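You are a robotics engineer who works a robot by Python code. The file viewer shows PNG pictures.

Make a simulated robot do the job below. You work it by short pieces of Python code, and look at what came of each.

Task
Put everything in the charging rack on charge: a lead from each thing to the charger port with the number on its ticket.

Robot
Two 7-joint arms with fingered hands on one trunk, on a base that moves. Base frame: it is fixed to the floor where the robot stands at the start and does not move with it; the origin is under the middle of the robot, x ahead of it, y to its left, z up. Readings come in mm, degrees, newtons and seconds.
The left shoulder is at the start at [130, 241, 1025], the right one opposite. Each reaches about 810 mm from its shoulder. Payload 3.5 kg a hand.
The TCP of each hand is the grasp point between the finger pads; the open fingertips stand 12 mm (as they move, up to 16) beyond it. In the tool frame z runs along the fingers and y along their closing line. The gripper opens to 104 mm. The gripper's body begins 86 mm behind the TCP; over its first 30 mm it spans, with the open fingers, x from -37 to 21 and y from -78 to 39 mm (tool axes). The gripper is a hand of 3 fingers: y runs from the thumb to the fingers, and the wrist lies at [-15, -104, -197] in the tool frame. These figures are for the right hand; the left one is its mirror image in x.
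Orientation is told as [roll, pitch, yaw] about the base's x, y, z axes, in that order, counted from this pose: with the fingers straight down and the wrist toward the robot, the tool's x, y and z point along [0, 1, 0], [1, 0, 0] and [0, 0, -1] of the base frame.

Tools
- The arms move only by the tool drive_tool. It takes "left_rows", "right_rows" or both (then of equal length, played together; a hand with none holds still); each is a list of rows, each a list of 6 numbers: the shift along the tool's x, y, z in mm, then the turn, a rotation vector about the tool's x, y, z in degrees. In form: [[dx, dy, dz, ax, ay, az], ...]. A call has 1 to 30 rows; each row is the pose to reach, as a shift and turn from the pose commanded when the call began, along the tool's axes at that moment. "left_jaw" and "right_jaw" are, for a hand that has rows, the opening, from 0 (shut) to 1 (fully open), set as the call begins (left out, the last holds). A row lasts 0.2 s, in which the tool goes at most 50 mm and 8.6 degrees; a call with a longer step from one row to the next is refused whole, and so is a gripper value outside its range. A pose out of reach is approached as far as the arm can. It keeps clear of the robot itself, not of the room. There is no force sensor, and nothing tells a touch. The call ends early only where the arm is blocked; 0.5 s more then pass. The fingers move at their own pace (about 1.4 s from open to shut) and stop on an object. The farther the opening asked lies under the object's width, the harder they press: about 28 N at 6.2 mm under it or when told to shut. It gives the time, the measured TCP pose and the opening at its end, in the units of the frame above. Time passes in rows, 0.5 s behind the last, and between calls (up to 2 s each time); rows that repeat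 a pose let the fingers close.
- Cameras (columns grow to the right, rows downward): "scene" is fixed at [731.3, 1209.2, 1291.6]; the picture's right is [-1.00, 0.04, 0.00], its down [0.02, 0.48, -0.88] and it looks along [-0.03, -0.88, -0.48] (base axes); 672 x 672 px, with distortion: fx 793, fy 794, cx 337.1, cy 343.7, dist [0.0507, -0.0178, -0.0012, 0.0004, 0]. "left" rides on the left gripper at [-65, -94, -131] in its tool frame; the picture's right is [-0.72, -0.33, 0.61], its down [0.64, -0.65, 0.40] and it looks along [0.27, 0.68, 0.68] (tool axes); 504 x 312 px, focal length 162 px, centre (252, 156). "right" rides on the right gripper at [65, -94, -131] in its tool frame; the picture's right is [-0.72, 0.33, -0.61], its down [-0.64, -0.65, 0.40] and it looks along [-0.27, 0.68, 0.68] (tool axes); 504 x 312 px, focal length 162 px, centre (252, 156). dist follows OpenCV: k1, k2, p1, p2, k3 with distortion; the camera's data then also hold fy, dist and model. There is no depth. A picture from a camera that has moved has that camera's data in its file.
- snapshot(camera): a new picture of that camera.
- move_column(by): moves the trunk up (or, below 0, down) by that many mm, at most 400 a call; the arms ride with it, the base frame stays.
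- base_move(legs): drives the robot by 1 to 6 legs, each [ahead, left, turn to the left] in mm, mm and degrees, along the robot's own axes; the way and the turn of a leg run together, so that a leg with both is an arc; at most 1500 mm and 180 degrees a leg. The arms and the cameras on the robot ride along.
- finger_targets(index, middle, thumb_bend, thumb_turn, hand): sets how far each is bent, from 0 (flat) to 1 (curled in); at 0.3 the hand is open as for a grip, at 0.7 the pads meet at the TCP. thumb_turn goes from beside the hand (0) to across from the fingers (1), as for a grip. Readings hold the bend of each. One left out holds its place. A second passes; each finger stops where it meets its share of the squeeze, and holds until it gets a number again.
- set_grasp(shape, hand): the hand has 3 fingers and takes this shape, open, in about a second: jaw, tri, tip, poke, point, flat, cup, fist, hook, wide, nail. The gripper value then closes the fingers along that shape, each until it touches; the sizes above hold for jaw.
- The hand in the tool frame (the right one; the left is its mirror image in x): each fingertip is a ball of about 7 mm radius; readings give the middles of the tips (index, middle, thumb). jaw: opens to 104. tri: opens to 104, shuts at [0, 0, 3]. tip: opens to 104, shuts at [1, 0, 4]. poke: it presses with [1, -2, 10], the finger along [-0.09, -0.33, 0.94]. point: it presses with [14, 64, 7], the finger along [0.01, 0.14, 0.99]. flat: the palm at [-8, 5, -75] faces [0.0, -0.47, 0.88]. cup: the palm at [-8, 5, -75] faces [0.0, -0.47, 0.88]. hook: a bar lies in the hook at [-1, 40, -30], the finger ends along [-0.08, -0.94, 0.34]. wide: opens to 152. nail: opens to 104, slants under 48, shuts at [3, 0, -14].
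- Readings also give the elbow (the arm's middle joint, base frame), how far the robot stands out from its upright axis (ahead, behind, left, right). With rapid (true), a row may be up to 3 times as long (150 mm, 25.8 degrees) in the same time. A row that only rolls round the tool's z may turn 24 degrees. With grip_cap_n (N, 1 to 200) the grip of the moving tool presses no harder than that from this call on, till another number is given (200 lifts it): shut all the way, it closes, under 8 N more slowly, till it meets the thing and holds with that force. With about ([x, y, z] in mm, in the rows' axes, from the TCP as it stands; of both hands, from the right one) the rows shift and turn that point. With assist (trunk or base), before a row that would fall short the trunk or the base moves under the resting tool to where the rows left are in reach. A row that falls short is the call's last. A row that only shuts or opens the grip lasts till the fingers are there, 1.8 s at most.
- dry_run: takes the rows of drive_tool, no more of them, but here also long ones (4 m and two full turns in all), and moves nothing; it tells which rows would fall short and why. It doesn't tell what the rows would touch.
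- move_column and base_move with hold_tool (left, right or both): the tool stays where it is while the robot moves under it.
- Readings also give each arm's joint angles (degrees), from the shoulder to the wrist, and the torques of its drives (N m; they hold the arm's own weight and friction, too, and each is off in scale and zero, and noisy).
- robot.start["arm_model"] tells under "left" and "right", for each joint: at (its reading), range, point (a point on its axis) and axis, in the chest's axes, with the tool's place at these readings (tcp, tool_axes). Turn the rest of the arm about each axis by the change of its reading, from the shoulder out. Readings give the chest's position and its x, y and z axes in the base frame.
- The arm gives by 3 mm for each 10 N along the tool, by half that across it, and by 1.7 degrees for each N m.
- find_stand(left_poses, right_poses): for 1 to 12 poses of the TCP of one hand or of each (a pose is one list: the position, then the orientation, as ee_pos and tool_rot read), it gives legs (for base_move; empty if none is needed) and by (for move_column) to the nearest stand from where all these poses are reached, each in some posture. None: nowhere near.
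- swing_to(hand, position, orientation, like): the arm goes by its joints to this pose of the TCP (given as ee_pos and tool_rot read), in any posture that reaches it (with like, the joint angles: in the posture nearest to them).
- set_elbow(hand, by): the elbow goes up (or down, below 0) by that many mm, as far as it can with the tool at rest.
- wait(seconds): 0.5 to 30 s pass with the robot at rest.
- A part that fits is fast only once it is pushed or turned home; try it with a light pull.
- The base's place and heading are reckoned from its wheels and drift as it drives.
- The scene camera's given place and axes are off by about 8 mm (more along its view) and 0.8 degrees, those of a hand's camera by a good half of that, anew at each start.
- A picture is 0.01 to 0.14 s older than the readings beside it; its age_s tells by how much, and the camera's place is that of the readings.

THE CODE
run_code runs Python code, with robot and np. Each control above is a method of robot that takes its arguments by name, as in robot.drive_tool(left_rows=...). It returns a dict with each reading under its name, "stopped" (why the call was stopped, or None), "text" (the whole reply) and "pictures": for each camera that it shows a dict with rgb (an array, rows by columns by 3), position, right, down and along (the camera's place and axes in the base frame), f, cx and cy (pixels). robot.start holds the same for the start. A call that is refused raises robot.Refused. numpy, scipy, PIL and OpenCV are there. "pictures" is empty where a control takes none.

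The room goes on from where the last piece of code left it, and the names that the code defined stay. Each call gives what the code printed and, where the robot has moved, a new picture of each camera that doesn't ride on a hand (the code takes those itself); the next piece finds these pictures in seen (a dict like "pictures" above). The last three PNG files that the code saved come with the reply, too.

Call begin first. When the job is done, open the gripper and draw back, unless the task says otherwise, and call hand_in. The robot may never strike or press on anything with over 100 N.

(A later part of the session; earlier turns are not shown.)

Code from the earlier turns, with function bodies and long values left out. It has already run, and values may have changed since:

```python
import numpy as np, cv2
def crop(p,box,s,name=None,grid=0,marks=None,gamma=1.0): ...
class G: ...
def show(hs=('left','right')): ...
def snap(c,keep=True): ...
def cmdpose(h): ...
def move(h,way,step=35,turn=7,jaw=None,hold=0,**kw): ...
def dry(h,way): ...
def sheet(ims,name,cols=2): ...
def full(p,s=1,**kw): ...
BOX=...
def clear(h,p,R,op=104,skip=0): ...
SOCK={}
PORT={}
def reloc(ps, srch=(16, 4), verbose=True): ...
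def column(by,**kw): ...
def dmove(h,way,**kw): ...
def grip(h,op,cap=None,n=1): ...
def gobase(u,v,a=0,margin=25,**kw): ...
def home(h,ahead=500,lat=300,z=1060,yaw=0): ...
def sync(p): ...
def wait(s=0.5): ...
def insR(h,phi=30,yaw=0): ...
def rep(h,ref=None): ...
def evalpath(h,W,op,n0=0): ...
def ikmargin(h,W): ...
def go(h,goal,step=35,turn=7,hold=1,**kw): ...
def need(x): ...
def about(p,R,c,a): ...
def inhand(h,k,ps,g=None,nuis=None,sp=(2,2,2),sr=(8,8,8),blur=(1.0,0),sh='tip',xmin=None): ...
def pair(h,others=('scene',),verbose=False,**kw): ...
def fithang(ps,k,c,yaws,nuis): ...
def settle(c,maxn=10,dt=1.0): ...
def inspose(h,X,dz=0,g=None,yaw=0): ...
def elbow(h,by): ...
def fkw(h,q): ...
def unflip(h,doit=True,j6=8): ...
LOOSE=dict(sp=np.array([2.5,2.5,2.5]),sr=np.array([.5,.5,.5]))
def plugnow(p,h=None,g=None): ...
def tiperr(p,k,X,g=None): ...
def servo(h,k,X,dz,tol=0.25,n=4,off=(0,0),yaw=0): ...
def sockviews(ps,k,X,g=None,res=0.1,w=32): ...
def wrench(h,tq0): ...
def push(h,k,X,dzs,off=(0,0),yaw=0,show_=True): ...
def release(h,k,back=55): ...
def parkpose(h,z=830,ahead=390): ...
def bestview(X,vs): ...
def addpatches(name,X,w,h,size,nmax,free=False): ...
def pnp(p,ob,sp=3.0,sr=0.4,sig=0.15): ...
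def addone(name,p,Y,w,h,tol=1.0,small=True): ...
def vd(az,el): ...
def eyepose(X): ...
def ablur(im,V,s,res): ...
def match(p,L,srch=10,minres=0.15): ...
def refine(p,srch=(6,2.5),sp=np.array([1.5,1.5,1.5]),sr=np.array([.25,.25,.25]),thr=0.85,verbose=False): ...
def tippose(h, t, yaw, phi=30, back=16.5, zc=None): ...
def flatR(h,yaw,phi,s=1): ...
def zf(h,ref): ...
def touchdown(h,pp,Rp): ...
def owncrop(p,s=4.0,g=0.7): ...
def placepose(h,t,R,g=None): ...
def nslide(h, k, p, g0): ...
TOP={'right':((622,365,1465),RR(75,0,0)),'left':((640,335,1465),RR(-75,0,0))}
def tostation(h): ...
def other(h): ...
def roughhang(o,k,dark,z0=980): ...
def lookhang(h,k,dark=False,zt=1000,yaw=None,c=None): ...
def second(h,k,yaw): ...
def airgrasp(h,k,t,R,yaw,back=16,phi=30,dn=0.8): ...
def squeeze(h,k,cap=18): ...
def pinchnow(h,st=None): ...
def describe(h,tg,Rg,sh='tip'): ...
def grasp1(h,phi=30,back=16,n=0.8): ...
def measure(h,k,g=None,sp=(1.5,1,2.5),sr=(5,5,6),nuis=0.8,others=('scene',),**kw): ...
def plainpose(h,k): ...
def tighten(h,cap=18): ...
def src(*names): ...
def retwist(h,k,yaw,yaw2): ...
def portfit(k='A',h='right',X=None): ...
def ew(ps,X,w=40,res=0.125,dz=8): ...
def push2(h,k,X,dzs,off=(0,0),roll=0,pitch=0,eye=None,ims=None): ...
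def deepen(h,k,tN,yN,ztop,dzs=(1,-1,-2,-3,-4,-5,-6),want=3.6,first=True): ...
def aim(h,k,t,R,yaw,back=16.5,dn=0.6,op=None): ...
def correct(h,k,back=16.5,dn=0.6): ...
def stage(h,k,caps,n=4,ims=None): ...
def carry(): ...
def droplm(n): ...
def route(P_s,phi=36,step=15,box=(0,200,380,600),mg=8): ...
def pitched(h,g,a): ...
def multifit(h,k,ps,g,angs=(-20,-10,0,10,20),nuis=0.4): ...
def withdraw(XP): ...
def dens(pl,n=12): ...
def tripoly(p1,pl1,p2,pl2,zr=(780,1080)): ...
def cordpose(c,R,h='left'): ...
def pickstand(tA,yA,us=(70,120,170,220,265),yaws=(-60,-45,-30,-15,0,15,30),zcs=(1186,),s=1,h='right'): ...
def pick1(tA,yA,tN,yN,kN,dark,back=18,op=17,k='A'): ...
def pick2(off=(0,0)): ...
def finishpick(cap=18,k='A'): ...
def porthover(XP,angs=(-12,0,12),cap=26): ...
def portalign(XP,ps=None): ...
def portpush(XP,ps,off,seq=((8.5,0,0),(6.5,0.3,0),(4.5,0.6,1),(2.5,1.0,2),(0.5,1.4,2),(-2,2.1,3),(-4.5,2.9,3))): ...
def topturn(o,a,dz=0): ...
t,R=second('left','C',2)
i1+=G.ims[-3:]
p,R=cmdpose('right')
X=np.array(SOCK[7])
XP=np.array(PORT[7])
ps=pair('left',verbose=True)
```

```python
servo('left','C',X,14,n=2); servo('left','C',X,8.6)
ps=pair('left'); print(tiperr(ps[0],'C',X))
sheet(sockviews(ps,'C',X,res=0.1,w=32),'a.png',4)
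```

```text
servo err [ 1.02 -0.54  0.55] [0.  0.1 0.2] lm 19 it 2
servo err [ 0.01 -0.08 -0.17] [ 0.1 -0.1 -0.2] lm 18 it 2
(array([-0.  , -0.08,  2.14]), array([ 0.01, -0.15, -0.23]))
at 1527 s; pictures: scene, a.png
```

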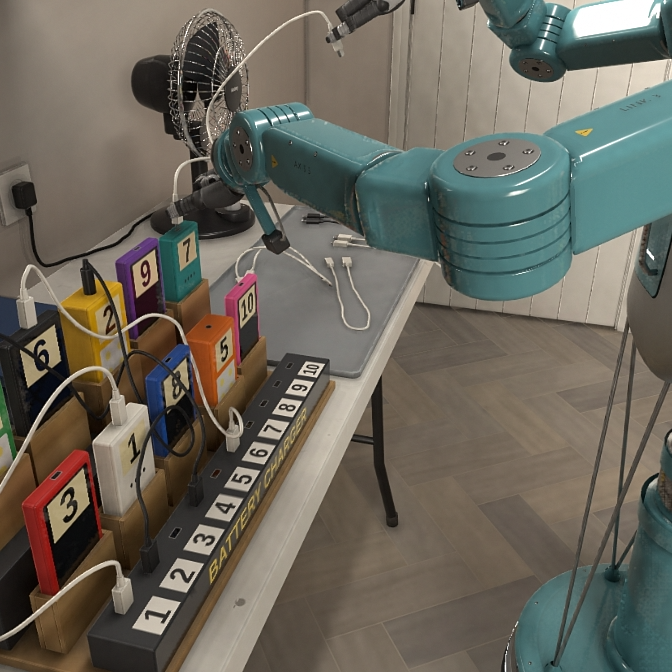

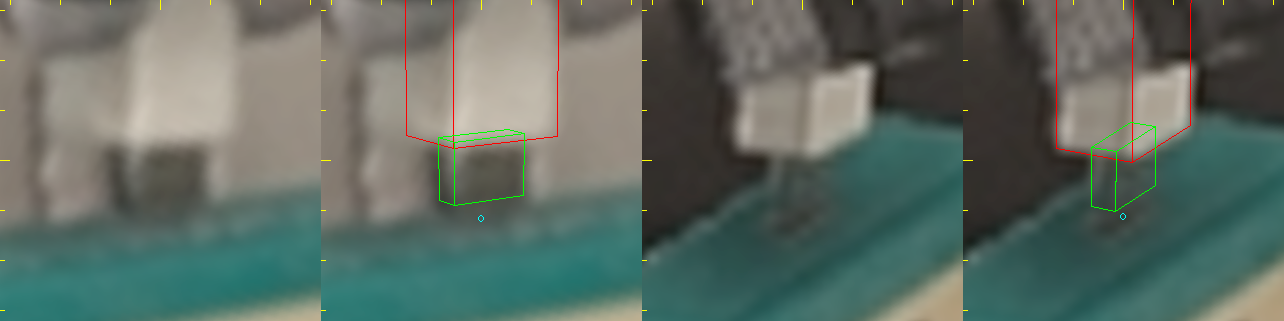

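```python
s='''
def devpush(k,X,ps,seq,off=(0,0)):
    if ps: sync(ps[0]); G.tq0=np.array(G.st['left_joint torques'])
    ims=[]
    for dzs,o_ in seq:
        o=push('left',k,X,dzs,off=(off[0]+o_[0],off[1]+o_[1])); ims+=ew([o[-1],snap('scene')],X,dz=10)
    G.ims=ims
'''
open('lib58.py','w').write(s); exec(s)
devpush('C',X,ps,(([6.5,4.5],(0.3,0.2)),([2.5,0.5],(0.7,0.4)),([-1.5,-3.5],(1.2,0.6)),([-5.5],(1.4,0.8)))); sheet(G.ims,'a.png',4)
```

```text
cmd 6.5 is 7.21 xy [-0.21 -0.39] rot [ 0.  -0.2 -0.2] F [-1.1  0.4  1.3] lm 18 [-1.3, 9.2, 4.3] [0.8, -12.5, 2.9]
cmd 4.5 is 5.67 xy [ 0.38 -0.42] rot [ 0.  -0.2 -0.2] F [ 0.9 -0.6  1.7] lm 19 [-1.3, 9.2, 4.3] [0.8, -12.5, 2.9]
cmd 2.5 is 4.93 xy [-0.12 -0.42] rot [-0.  -0.3 -0.2] F [-0.4 -1.1  3.2] lm 19 [-1.4, 9.4, 5.0] [0.8, -12.5, 2.9]
cmd 0.5 is 3.84 xy [-0.59 -0.73] rot [-0.1 -0.6 -0.2] F [-1.  -1.3  4.4] lm 19 [-1.4, 9.4, 5.0] [1.5, -11.7, 3.6]
cmd -1.5 is 2.28 xy [-0.8  -2.17] rot [-0.2 -0.8 -0.4] F [-2.7 -0.8  6.4] lm 17 [-0.7, 9.5, 5.0] [1.6, -10.1, 2.7]
cmd -3.5 is 2.02 xy [-1.  -1.8] rot [-0.3 -0.9 -0.4] F [-0.5 -2.3  6.6] lm 17 [-0.7, 9.5, 5.0] [1.6, -10.1, 2.7]
cmd -5.5 is 1.42 xy [-1.04 -2.12] rot [-0.2 -1.  -0.3] F [-3.2 -0.7  8.9] lm 19 [-0.7, 9.5, 5.0] [1.4, -12.6, 3.4]
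at 1533 s; pictures: scene, a.png
```

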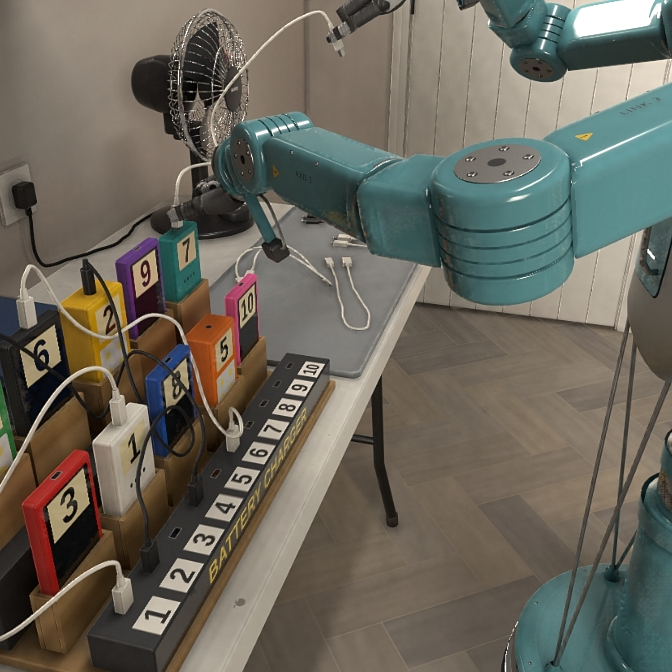

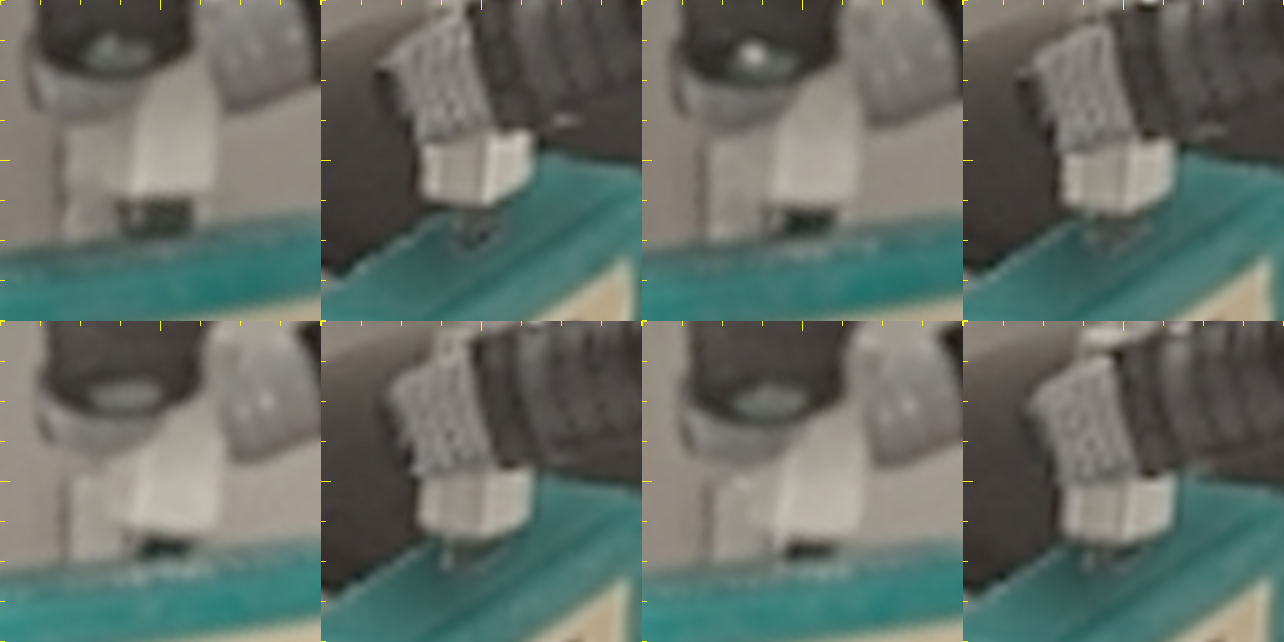

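```python
ims=[]; push2('left','C',X,[-2.5],off=(1.4,2.0),roll=-2); grip('left',0,cap=26,n=3)
push2('left','C',X,[-5],off=(1.8,2.8),roll=-4,eye='scene',ims=ims)
push2('left','C',X,[-7.5],off=(2.0,3.4),roll=-4,eye='scene',ims=ims); sheet(ims,'a.png',4)
```

```text
cmd -2.5 pinch [-2.4 -0.7 16.3] F [-0.1 -1.1  3.4] lm 19 [-1.0, 10.0, 4.7] [-1.6, -11.5, 3.5]
cmd -5.0 pinch [-1.7 -0.7 15.2] F [ 0.1 -1.5  5.9] lm 16 [-0.8, 9.8, 5.4] [-0.7, -10.9, 2.2]
cmd -7.5 pinch [-1.5 -0.4 14.9] F [ 0.9 -1.9  7.4] lm 12 [-0.8, 9.8, 5.4] [-0.5, -11.5, 2.0]
at 1536 s; pictures: scene, a.png
```

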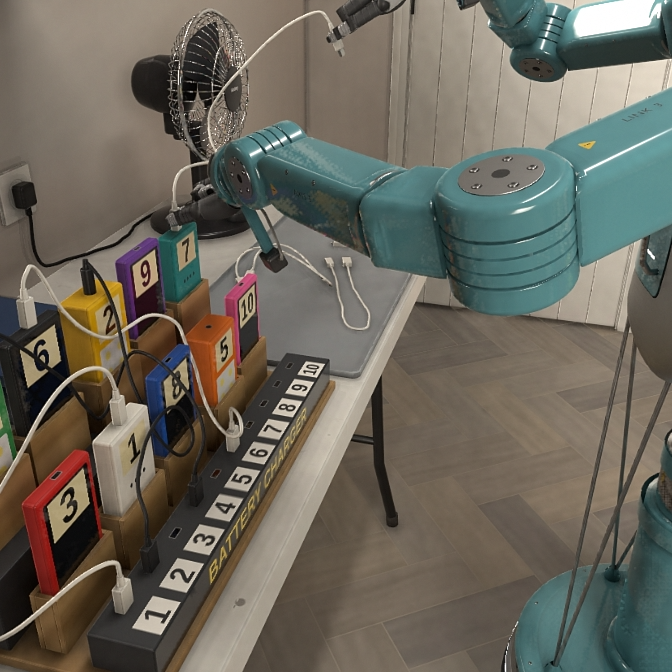

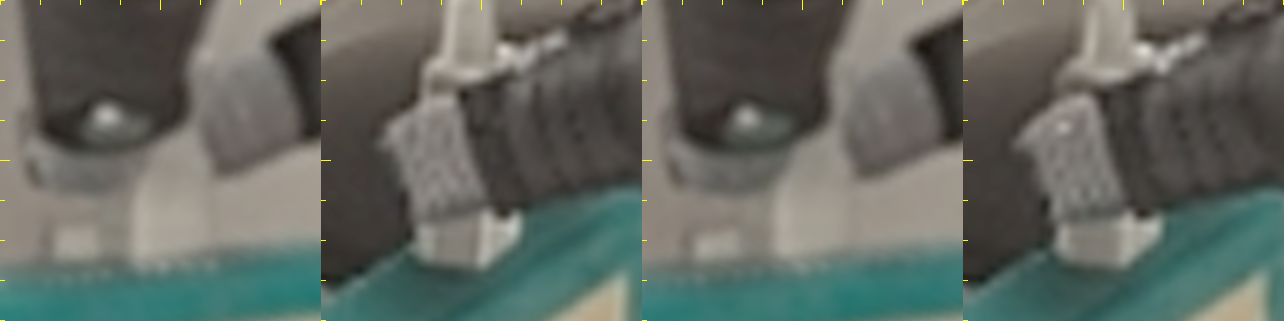

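```python
ims=[]; push2('left','C',X,[-2,2],off=(1,0.8),roll=-4,eye='scene',ims=ims)
push2('left','C',X,[-6],off=(1.5,2.6),roll=-4); push2('left','C',X,[-1],off=(1,1.2),roll=-4)
pb=release('left','C'); ims+=ew([pb,snap('scene')],X,dz=12); droplm(7); BOX['plug7']=((740,540,960),(775,585,1040))
p,R=cmdpose('left'); need(move('left',[(p+[-70,10,60],R)])); grip('left',8,n=1)
need(go('left',home('left',z=1180,ahead=450,lat=330)))
sheet(ims,'a.png',4); show()
```

```text
cmd -2.0 pinch [-1.7 -0.3 15.5] F [ 2.4 -0.4  2.9] lm 18 [-1.2, 8.7, 5.1] [-0.9, -11.4, 1.5]
cmd 2.0 pinch [-0.8 -1.1 16.5] F [-0.2  0.7 -1.8] lm 13 [-1.2, 8.7, 5.1] [-2.2, -10.8, 3.7]
cmd -6.0 pinch [-1.3 -0.7 15.3] F [ 0.6 -1.9  5. ] lm 17 [-1.2, 8.7, 5.1] [0.1, -10.2, 3.2]
cmd -1.0 pinch [-1.8 -0.2 16.1] F [ 0.  -0.6  1.2] lm 17 [-1.2, 8.7, 5.1] [-1.8, -11.4, 3.0]
left [ 523.3  729.8 1179.3] rpy [ 0.1 -0.2 -1. ] open 7.7 q [96, 67, -46, 118, 80, -102, 43]
right [ 639.   290.3 1149.8] rpy [-51.9  -0.1  89.9] open 6.7 q [76, 37, -41, 112, 65, -71, -47]
base [ 68.5 406.1  -0.8] chest [ 119.  406. 1190.] t 1552.6
at 1553 s; pictures: scene, a.png
```

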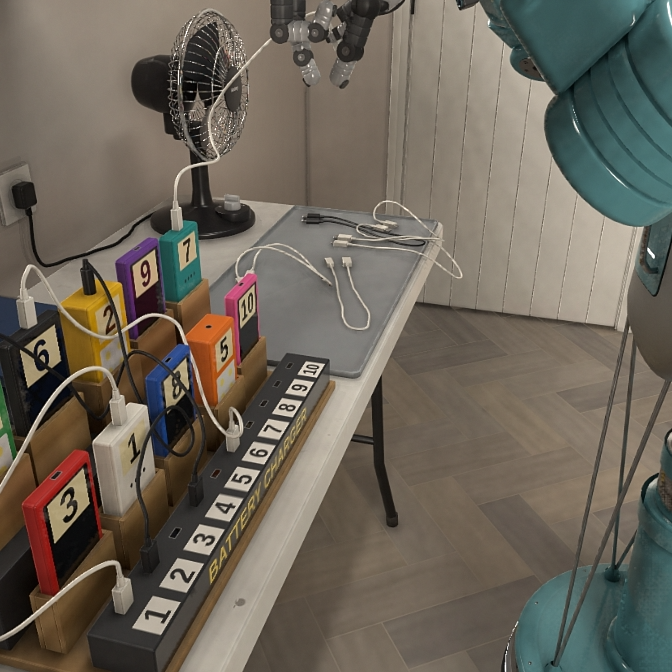

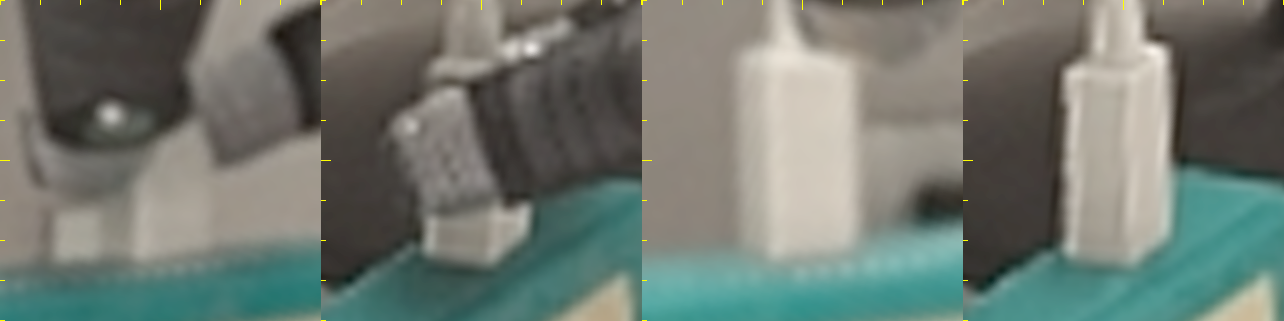

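```python
need(gobase(50,520,0,hold_tool='right'))
need(dmove('right',[(np.array([590,400,1230.]),insR('right',33,0)),(np.array([570,540,1260.]),insR('right',30,0))],step=20,hold=1))
need(gobase(50,640,0,hold_tool='right')); wait(0.5); reloc([snap('left'),snap('right')])
pe,Re=eyepose(XP); need(go('left',(pe+[-20,190,110],Re),margin=20))
route([(590,700,1220),(640,810,1130),(620,800,1060)],phi=33,step=20,box=(0,100,380,520))
```

```text
left dx [ 0.49 -2.44 -0.62 -0.01  0.03  0.09] lm 15/15 med 0.04
right dx [-0.83 -1.39  0.69  0.06 -0.09 -0.06] lm 11/12 med 0.08
right [ 620.5  800.9 1061.4] rpy [-56.9   0.   89.9] open 8.8 q [91, 1, -83, 89, 31, -55, -9]
base [ 52.4 638.4  -0.5] chest [ 103.  640. 1189.] t 1574.2
at 1574 s; pictures: scene, a.png
```

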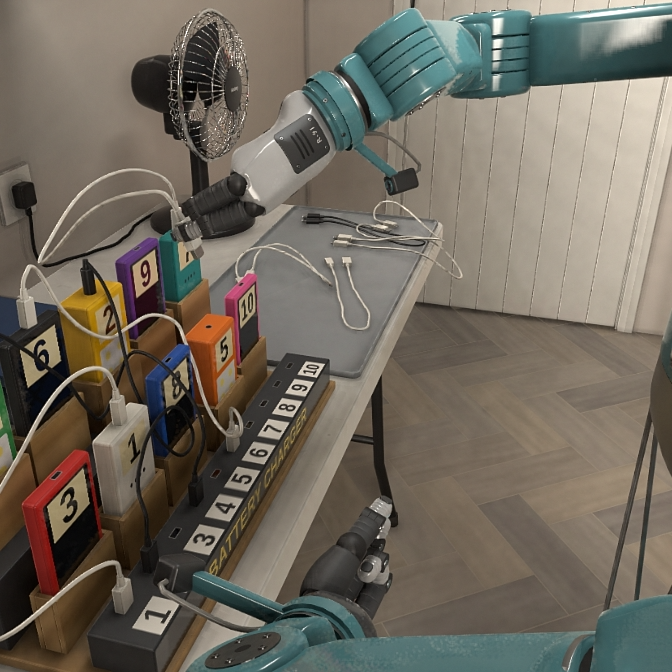

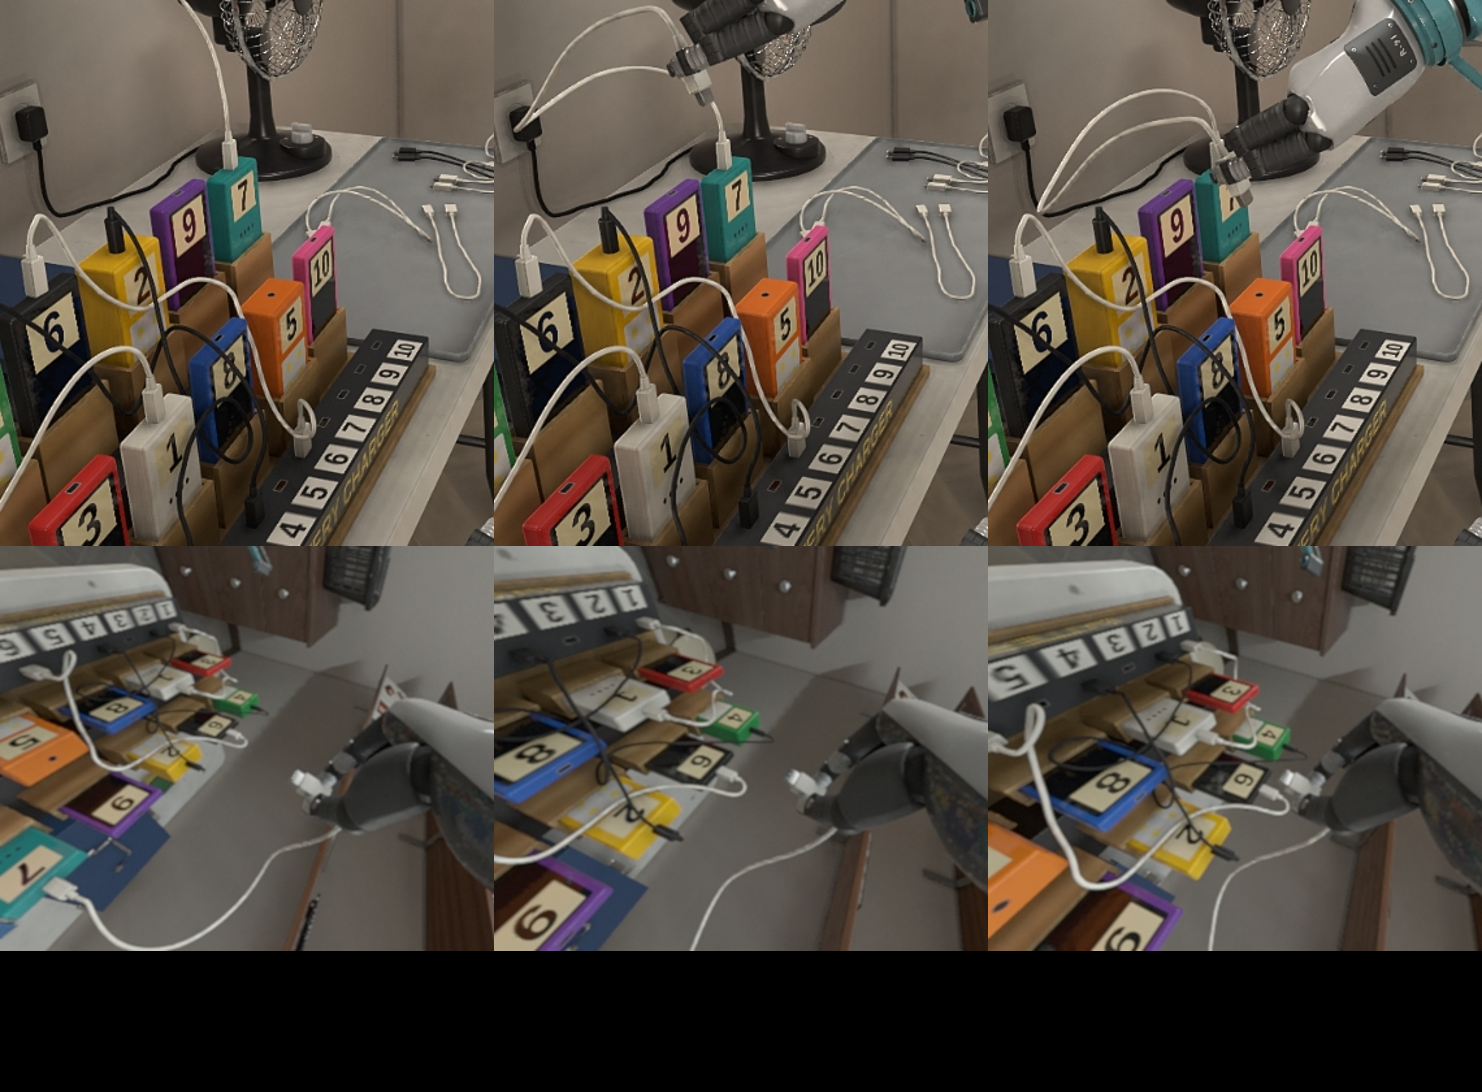

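```python
route([(590,740,1010),(585,715,940),(600,695,885)],phi=31,step=15,box=(0,130,380,520),mg=0)
```

```text
right [600.  695.2 885.1] rpy [-58.8   0.   90. ] open 8.7 q [69, 20, -92, 100, 1, -43, 2]
base [ 52.4 638.4  -0.5] chest [ 103.  639. 1189.] t 1579.2
at 1579 s; pictures: scene, a.png
```

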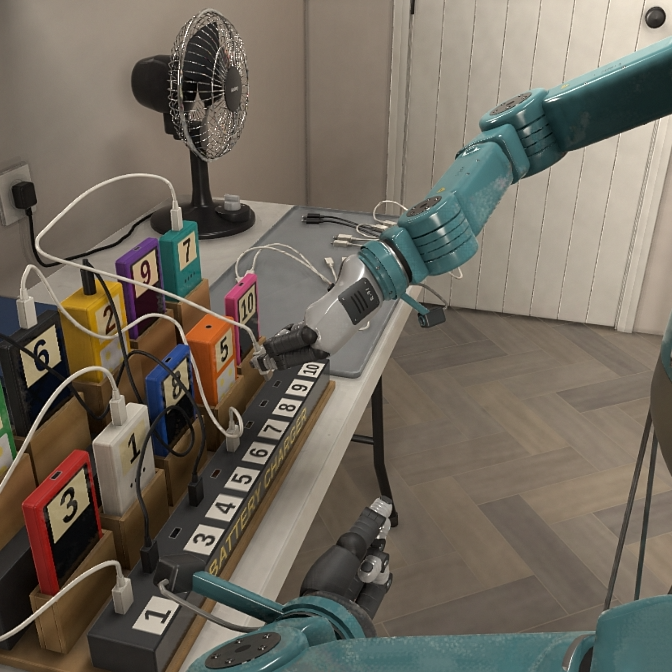

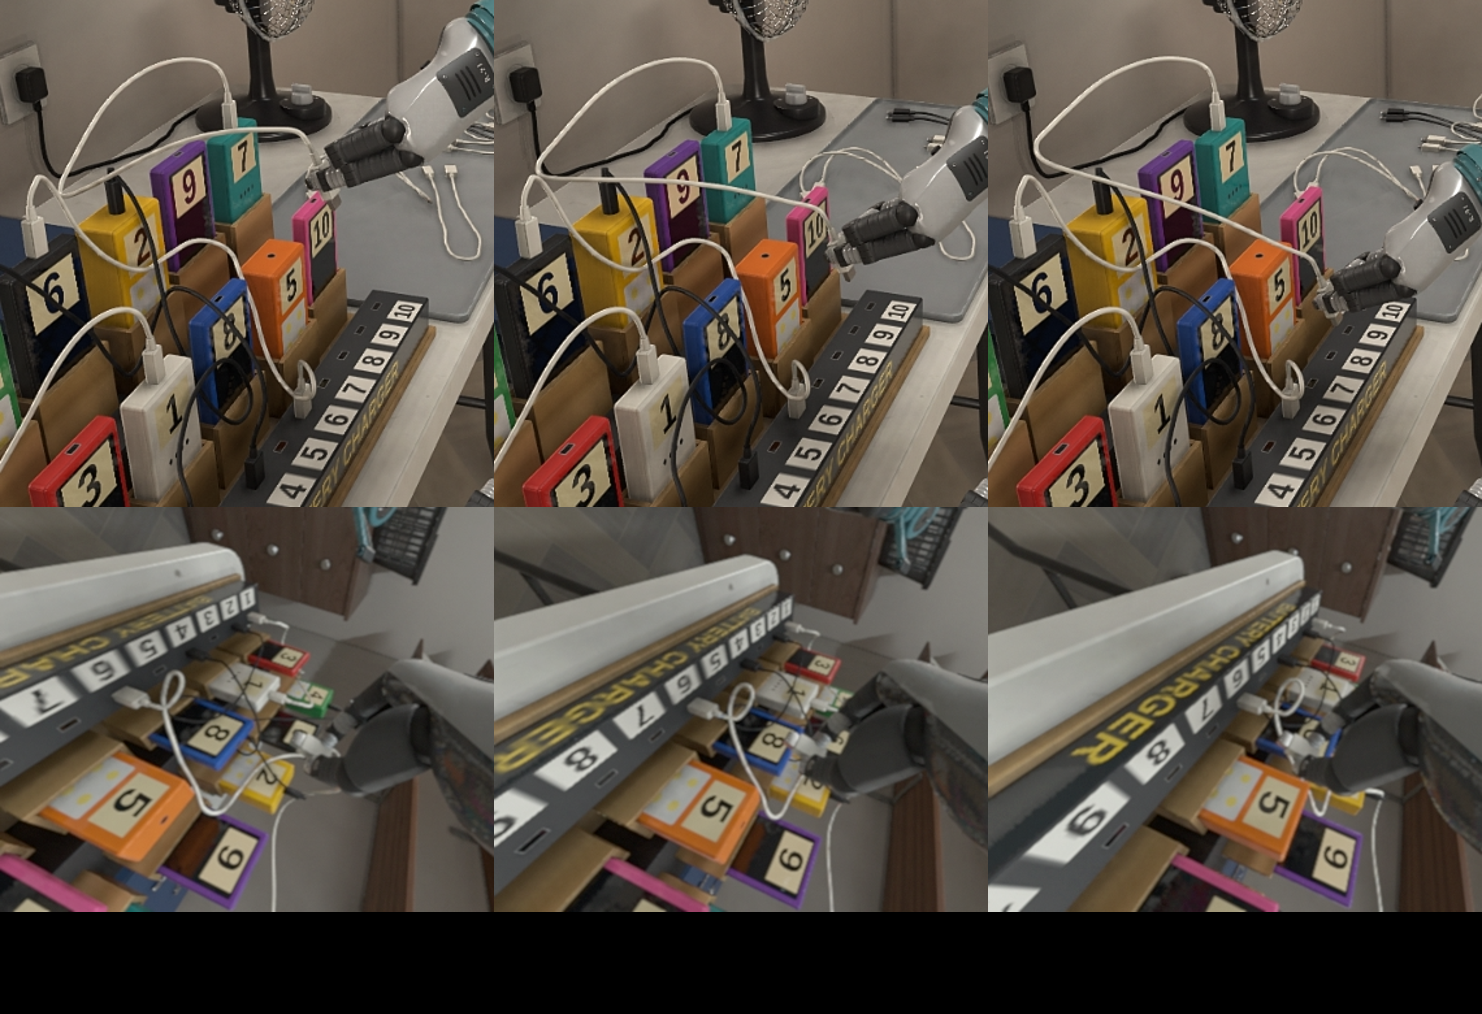

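```python
S=snap('scene'); Rp=snap('right'); Lp=snap('left')
sheet([crop(S,(10,220,190,360),4,gamma=0.7),crop(Rp,(200,170,380,310),4,gamma=0.6)],'a.png',2); full(Lp,2).save('b.png')
```

```text
at 1579 s; pictures: a.png, b.png
```

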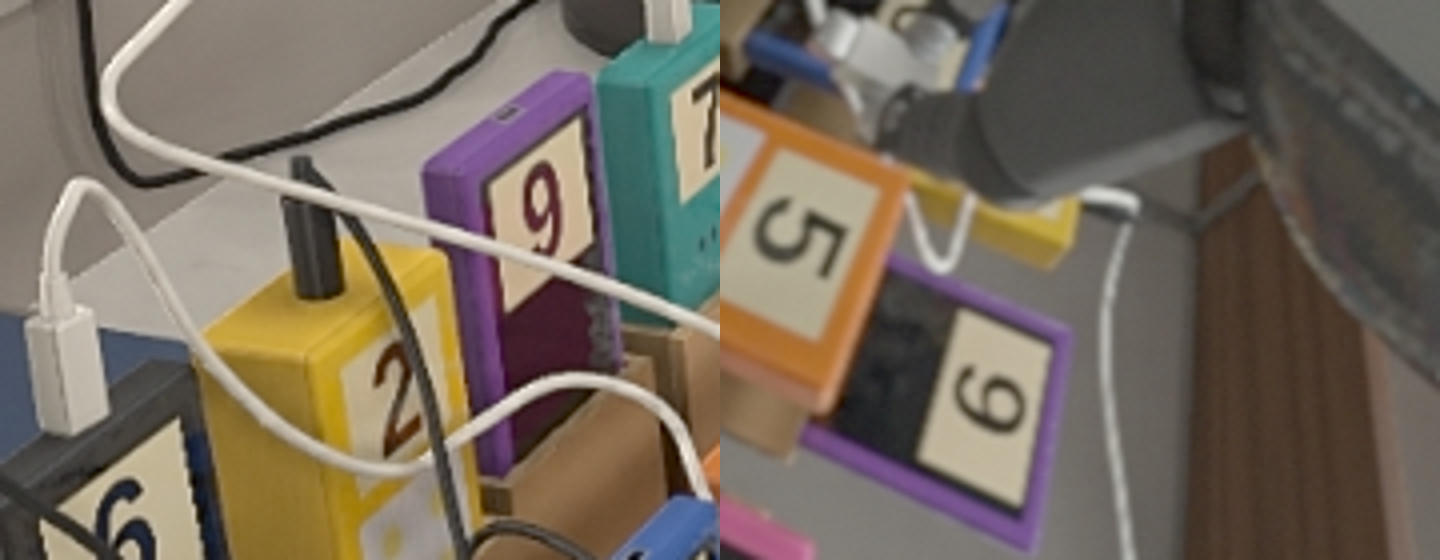

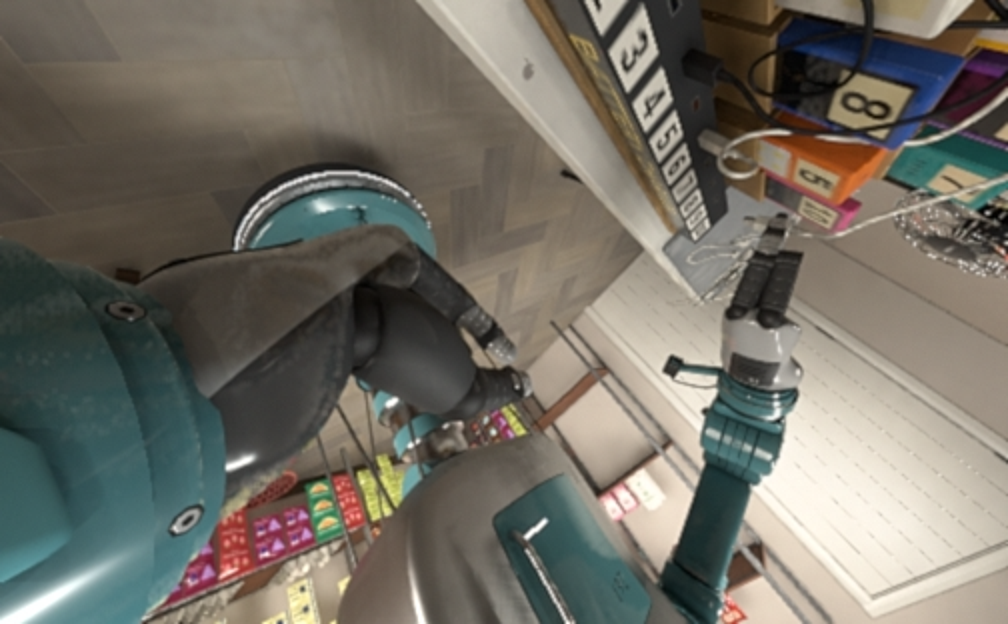

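```python
need(move('right',[(np.array([590,720,960.]),insR('right',31,0)),(np.array([600,740,1090.]),insR('right',33,0))],step=15))
route([(600,680,1170),(590,630,1060),(585,635,960)],phi=33,step=15,box=(0,100,380,500),mg=0)
```

```text
right [585.3 636.9 958.7] rpy [-57.1  -0.1  89.7] open 8.7 q [74, 32, -85, 117, 16, -49, -7]
base [ 52.4 638.4  -0.5] chest [ 102.  639. 1191.] t 1589.7
at 1590 s; pictures: scene, a.png
```

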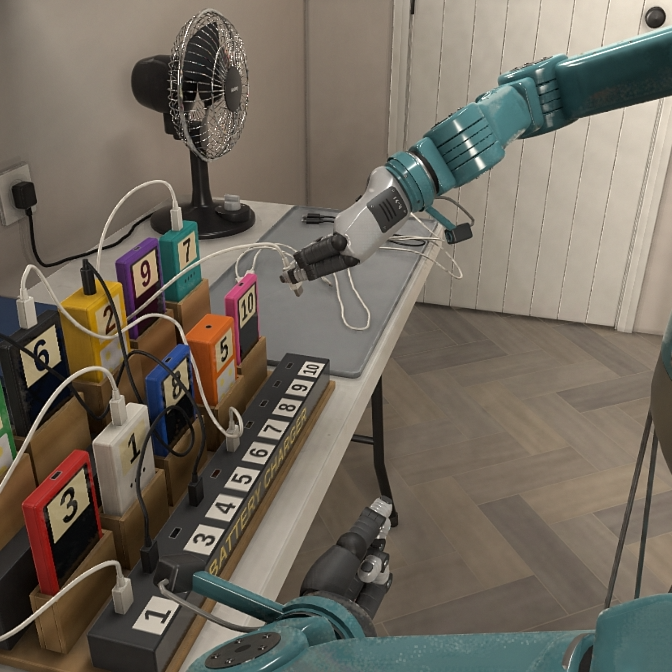

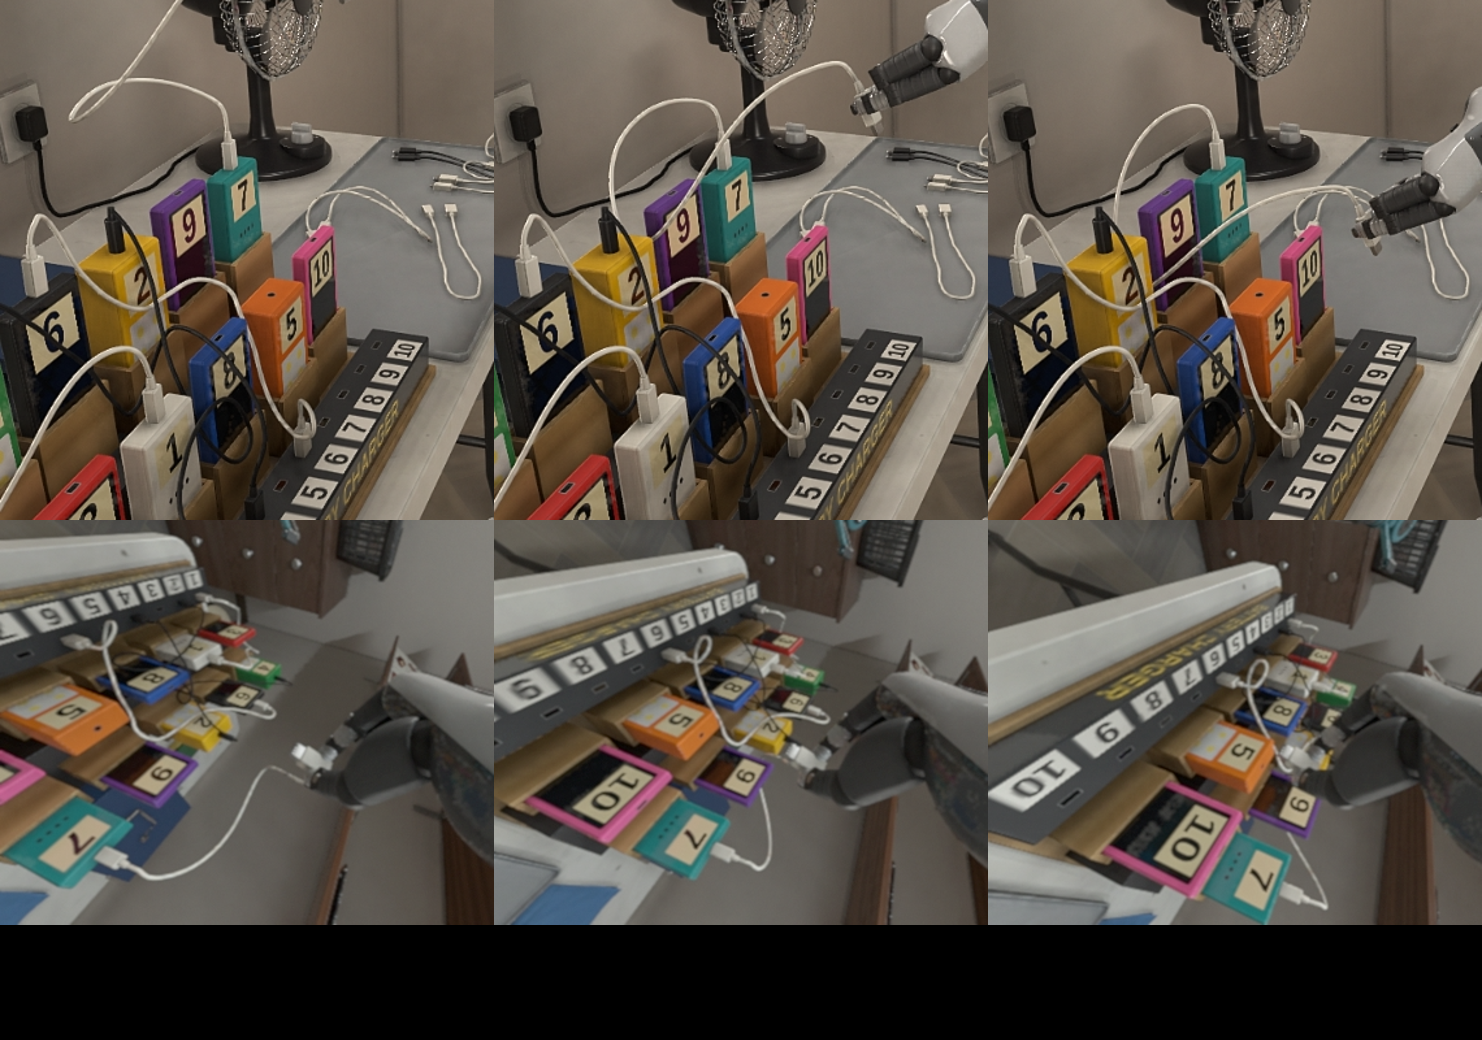

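```python
route([(590,722,950),(595,718,900),(600,696,870)],phi=31,step=12,box=(40,150,340,480),mg=-5)
```

```text
right [602.1 697.  869.2] rpy [-59.1   0.   90. ] open 8.7 q [64, 19, -88, 98, -1, -42, -2]
base [ 52.4 638.3  -0.5] chest [ 104.  638. 1190.] t 1594.6
at 1595 s; pictures: scene, a.png
```

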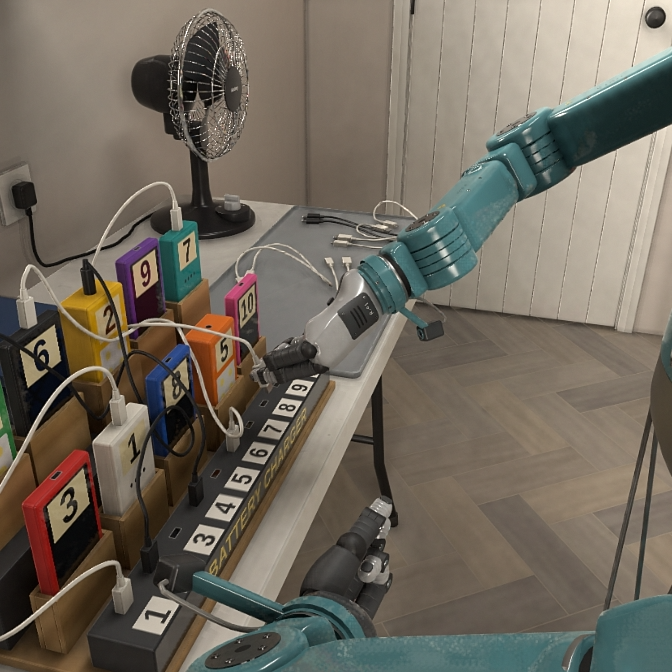

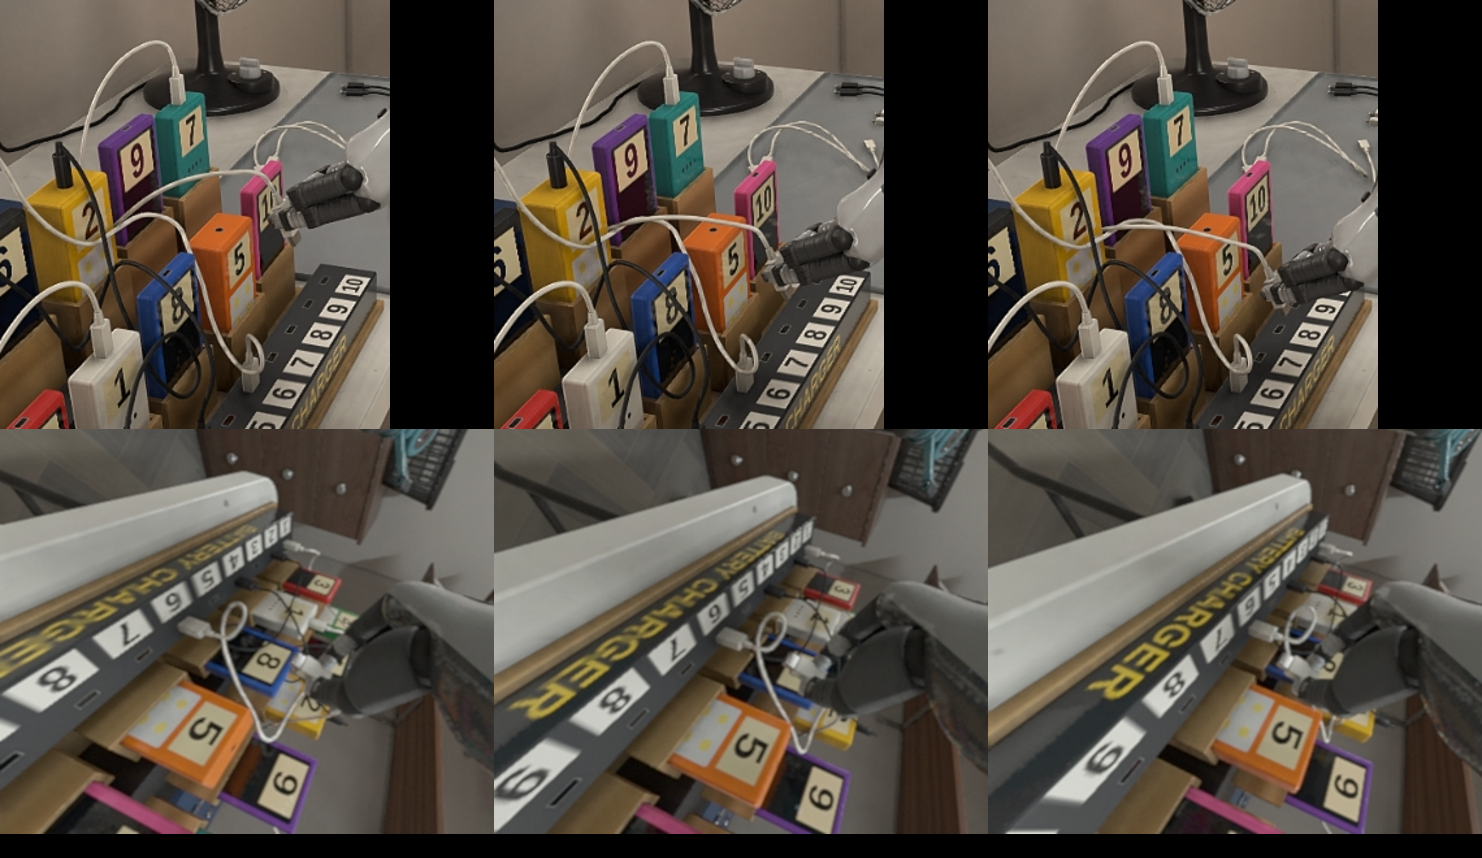

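```python
need(move('right',inspose('right',XP,42),step=8,hold=1))
G.g['right']=grasp1('right',29,18.8,-0.5)
ps=porthover(XP,angs=(0,9,18)); sheet(G.ims,'a.png',4); show()
```

```text
right  op 7.2 [1.1, 9.6, 3.6] [0.3, -12.8, 2.9]
[12.4, 8.1, 8.1]
right pinch(back,w,n) [18.2 -1.   0.3] rot(tw,pitch,yaw) [  1.5 -20.5  -0.8] tip [25.8 -1.8  8.8]
err [-8.5  3.  19.2] [ 1.2 19.5 -1.5] 22 4
left [440.8 720.  772.8] rpy [-164.    74.8  -83.1] open 7.7 q [38, 41, -68, 75, 134, -54, 63]
right [618.1 695.8 836.2] rpy [-60.8  -0.2  89.7] open 7.1 q [60, 17, -87, 89, -8, -35, -1]
base [ 52.4 638.4  -0.5] chest [ 104.  638. 1190.] t 1602.2
at 1602 s; pictures: scene, a.png
```

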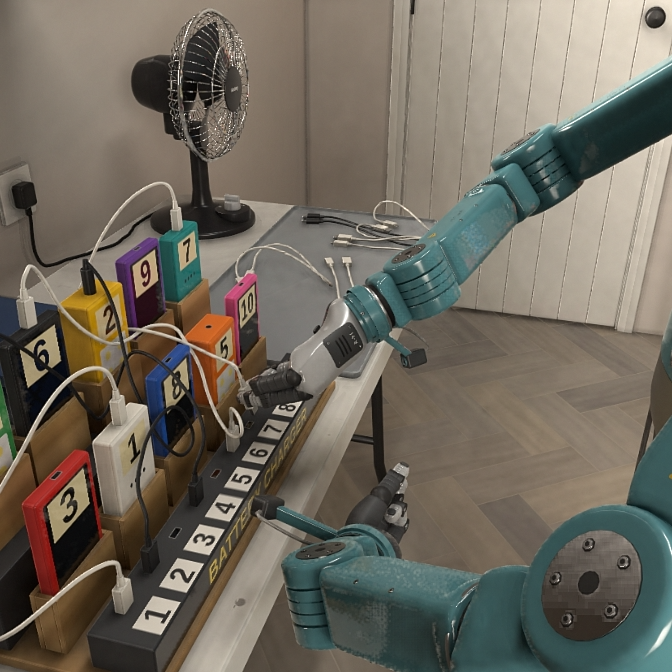

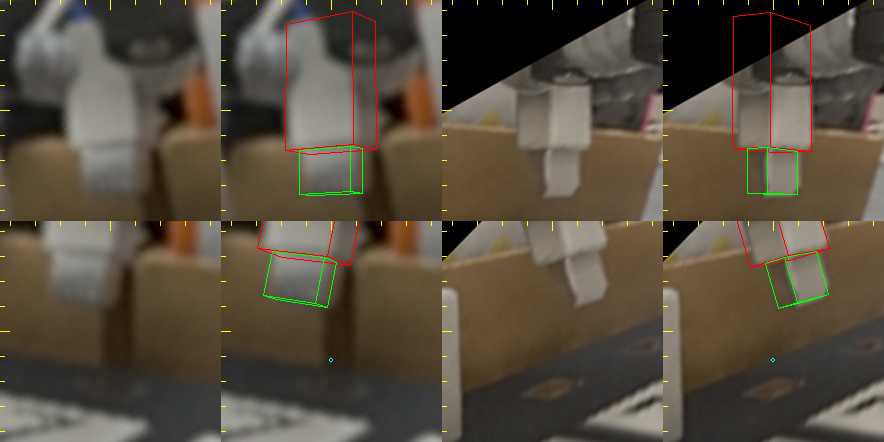

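```python
print(dry('right',[inspose('right',XP,22),inspose('right',XP,-10)]),clear('right',*inspose('right',XP,-2),op=12,skip=3))
sync(ps[0]); need(move('right',inspose('right',XP,24),step=6,turn=4,hold=4))
ps=pair('right',('left',),**LOOSE); multifit('right','A',ps,G.g['right'],angs=(0,7)); print(tiperr(ps[0],'A',XP)); sheet(G.ims,'a.png',4); show(('right',))
```

```text
every row is in reach (1, 'port6', 4)
[5.2, 5.5]
right pinch(back,w,n) [17.6 -1.2 -1.3] rot(tw,pitch,yaw) [  0.2 -15.7   0.4] tip [25.1 -2.7  9.2]
(array([ 0.54, -0.84, 16.03]), array([-1.39, -4.77,  1.02]))
right [617.3 693.  833.3] rpy [-80.2   1.3  91.1] open 7.1 q [44, 15, -78, 84, -50, -28, 9]
base [ 52.4 638.4  -0.5] chest [ 104.  638. 1190.] t 1604.1
at 1604 s; pictures: scene, a.png
```

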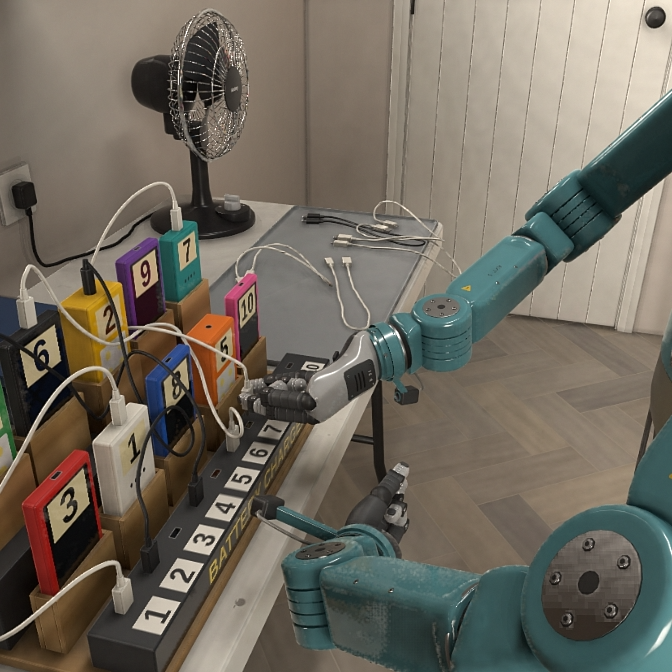

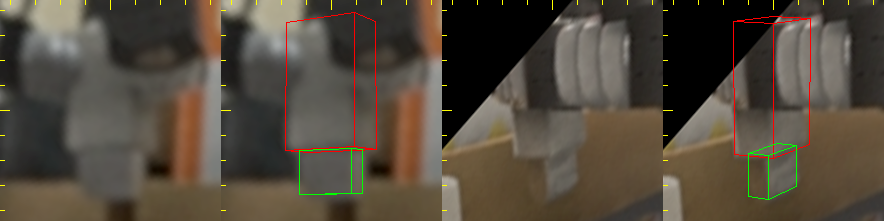

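```python
ps=portalign(XP,ps); sheet(G.ims,'a.png',4)
```

```text
[5.8]
right pinch(back,w,n) [17.5 -0.6 -0.5] rot(tw,pitch,yaw) [ -0.5 -17.9   2.1] tip [25.  -2.8  9.1]
servo err [0.47 0.41 0.13] [-0.2  0.  -0.2] lm 19 it 2
servo err [ 0.08 -0.22 -0.24] [-0.  -0.2  0.3] lm 18 it 4
err [ 0.1 -0.2  2.1] [-0.1 -0.2  0.3] 17 4
at 1609 s; pictures: scene, a.png
```

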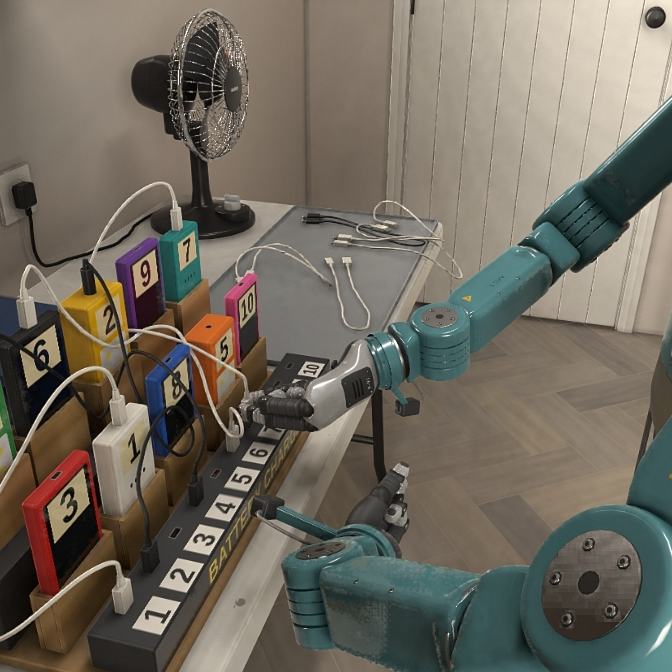

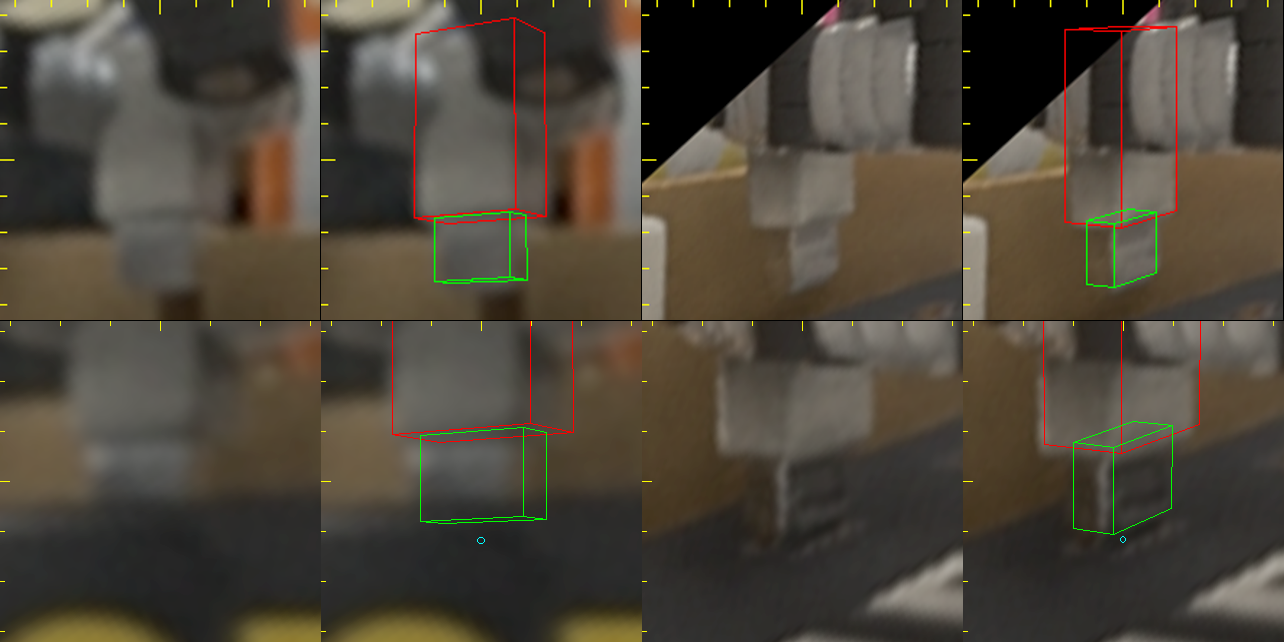

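```python
sync(ps[0]); G.tq0=np.array(G.st['right_joint torques']); ims=[]; push2('right','A',XP,[10.5],off=(-0.1,-1.4),eye='left',ims=ims)
portpush(XP,None,(-0.1,-1.4)); sheet(ims+G.ims[2:],'a.png',4)
```

```text
cmd 10.5 pinch [ 0.5 -0.2 27.9] F [ 2.7  2.3 -1. ] lm 18 [0.5, 9.9, 4.2] [1.0, -12.5, 3.0]
cmd 8.5 pinch [ 1.3  0.1 26.6] F [2.3 1.7 0.4] lm 19 [0.5, 9.9, 4.2] [0.0, -12.4, 3.4]
cmd 6.5 pinch [ 1.3 -0.1 25. ] F [3.1 2.9 1.6] lm 17 [1.2, 8.5, 3.9] [0.0, -12.4, 3.4]
cmd 4.5 pinch [ 0.5  1.1 24. ] F [2.6 3.4 4.2] lm 19 [1.2, 8.5, 3.9] [-0.3, -9.7, 3.3]
cmd 2.5 pinch [-0.   0.2 23.5] F [2.1 3.3 5.3] lm 13 [1.2, 8.5, 3.9] [-1.3, -10.8, 2.1]
cmd 0.5 pinch [-0.  -0.8 22.2] F [4.6 4.5 6.4] lm 14 [1.2, 8.5, 3.9] [-0.1, -11.8, 3.7]
cmd -2.0 pinch [ 0.6 -0.8 21.3] F [2.4 3.2 8.7] lm 13 [1.2, 8.5, 3.9] [0.1, -11.0, 2.4]
cmd -4.5 pinch [-0.  -1.5 18.6] F [ 1.3  3.  10.7] lm 13 [1.2, 8.5, 3.9] [0.1, -11.0, 2.4]
at 1615 s; pictures: scene, a.png
```

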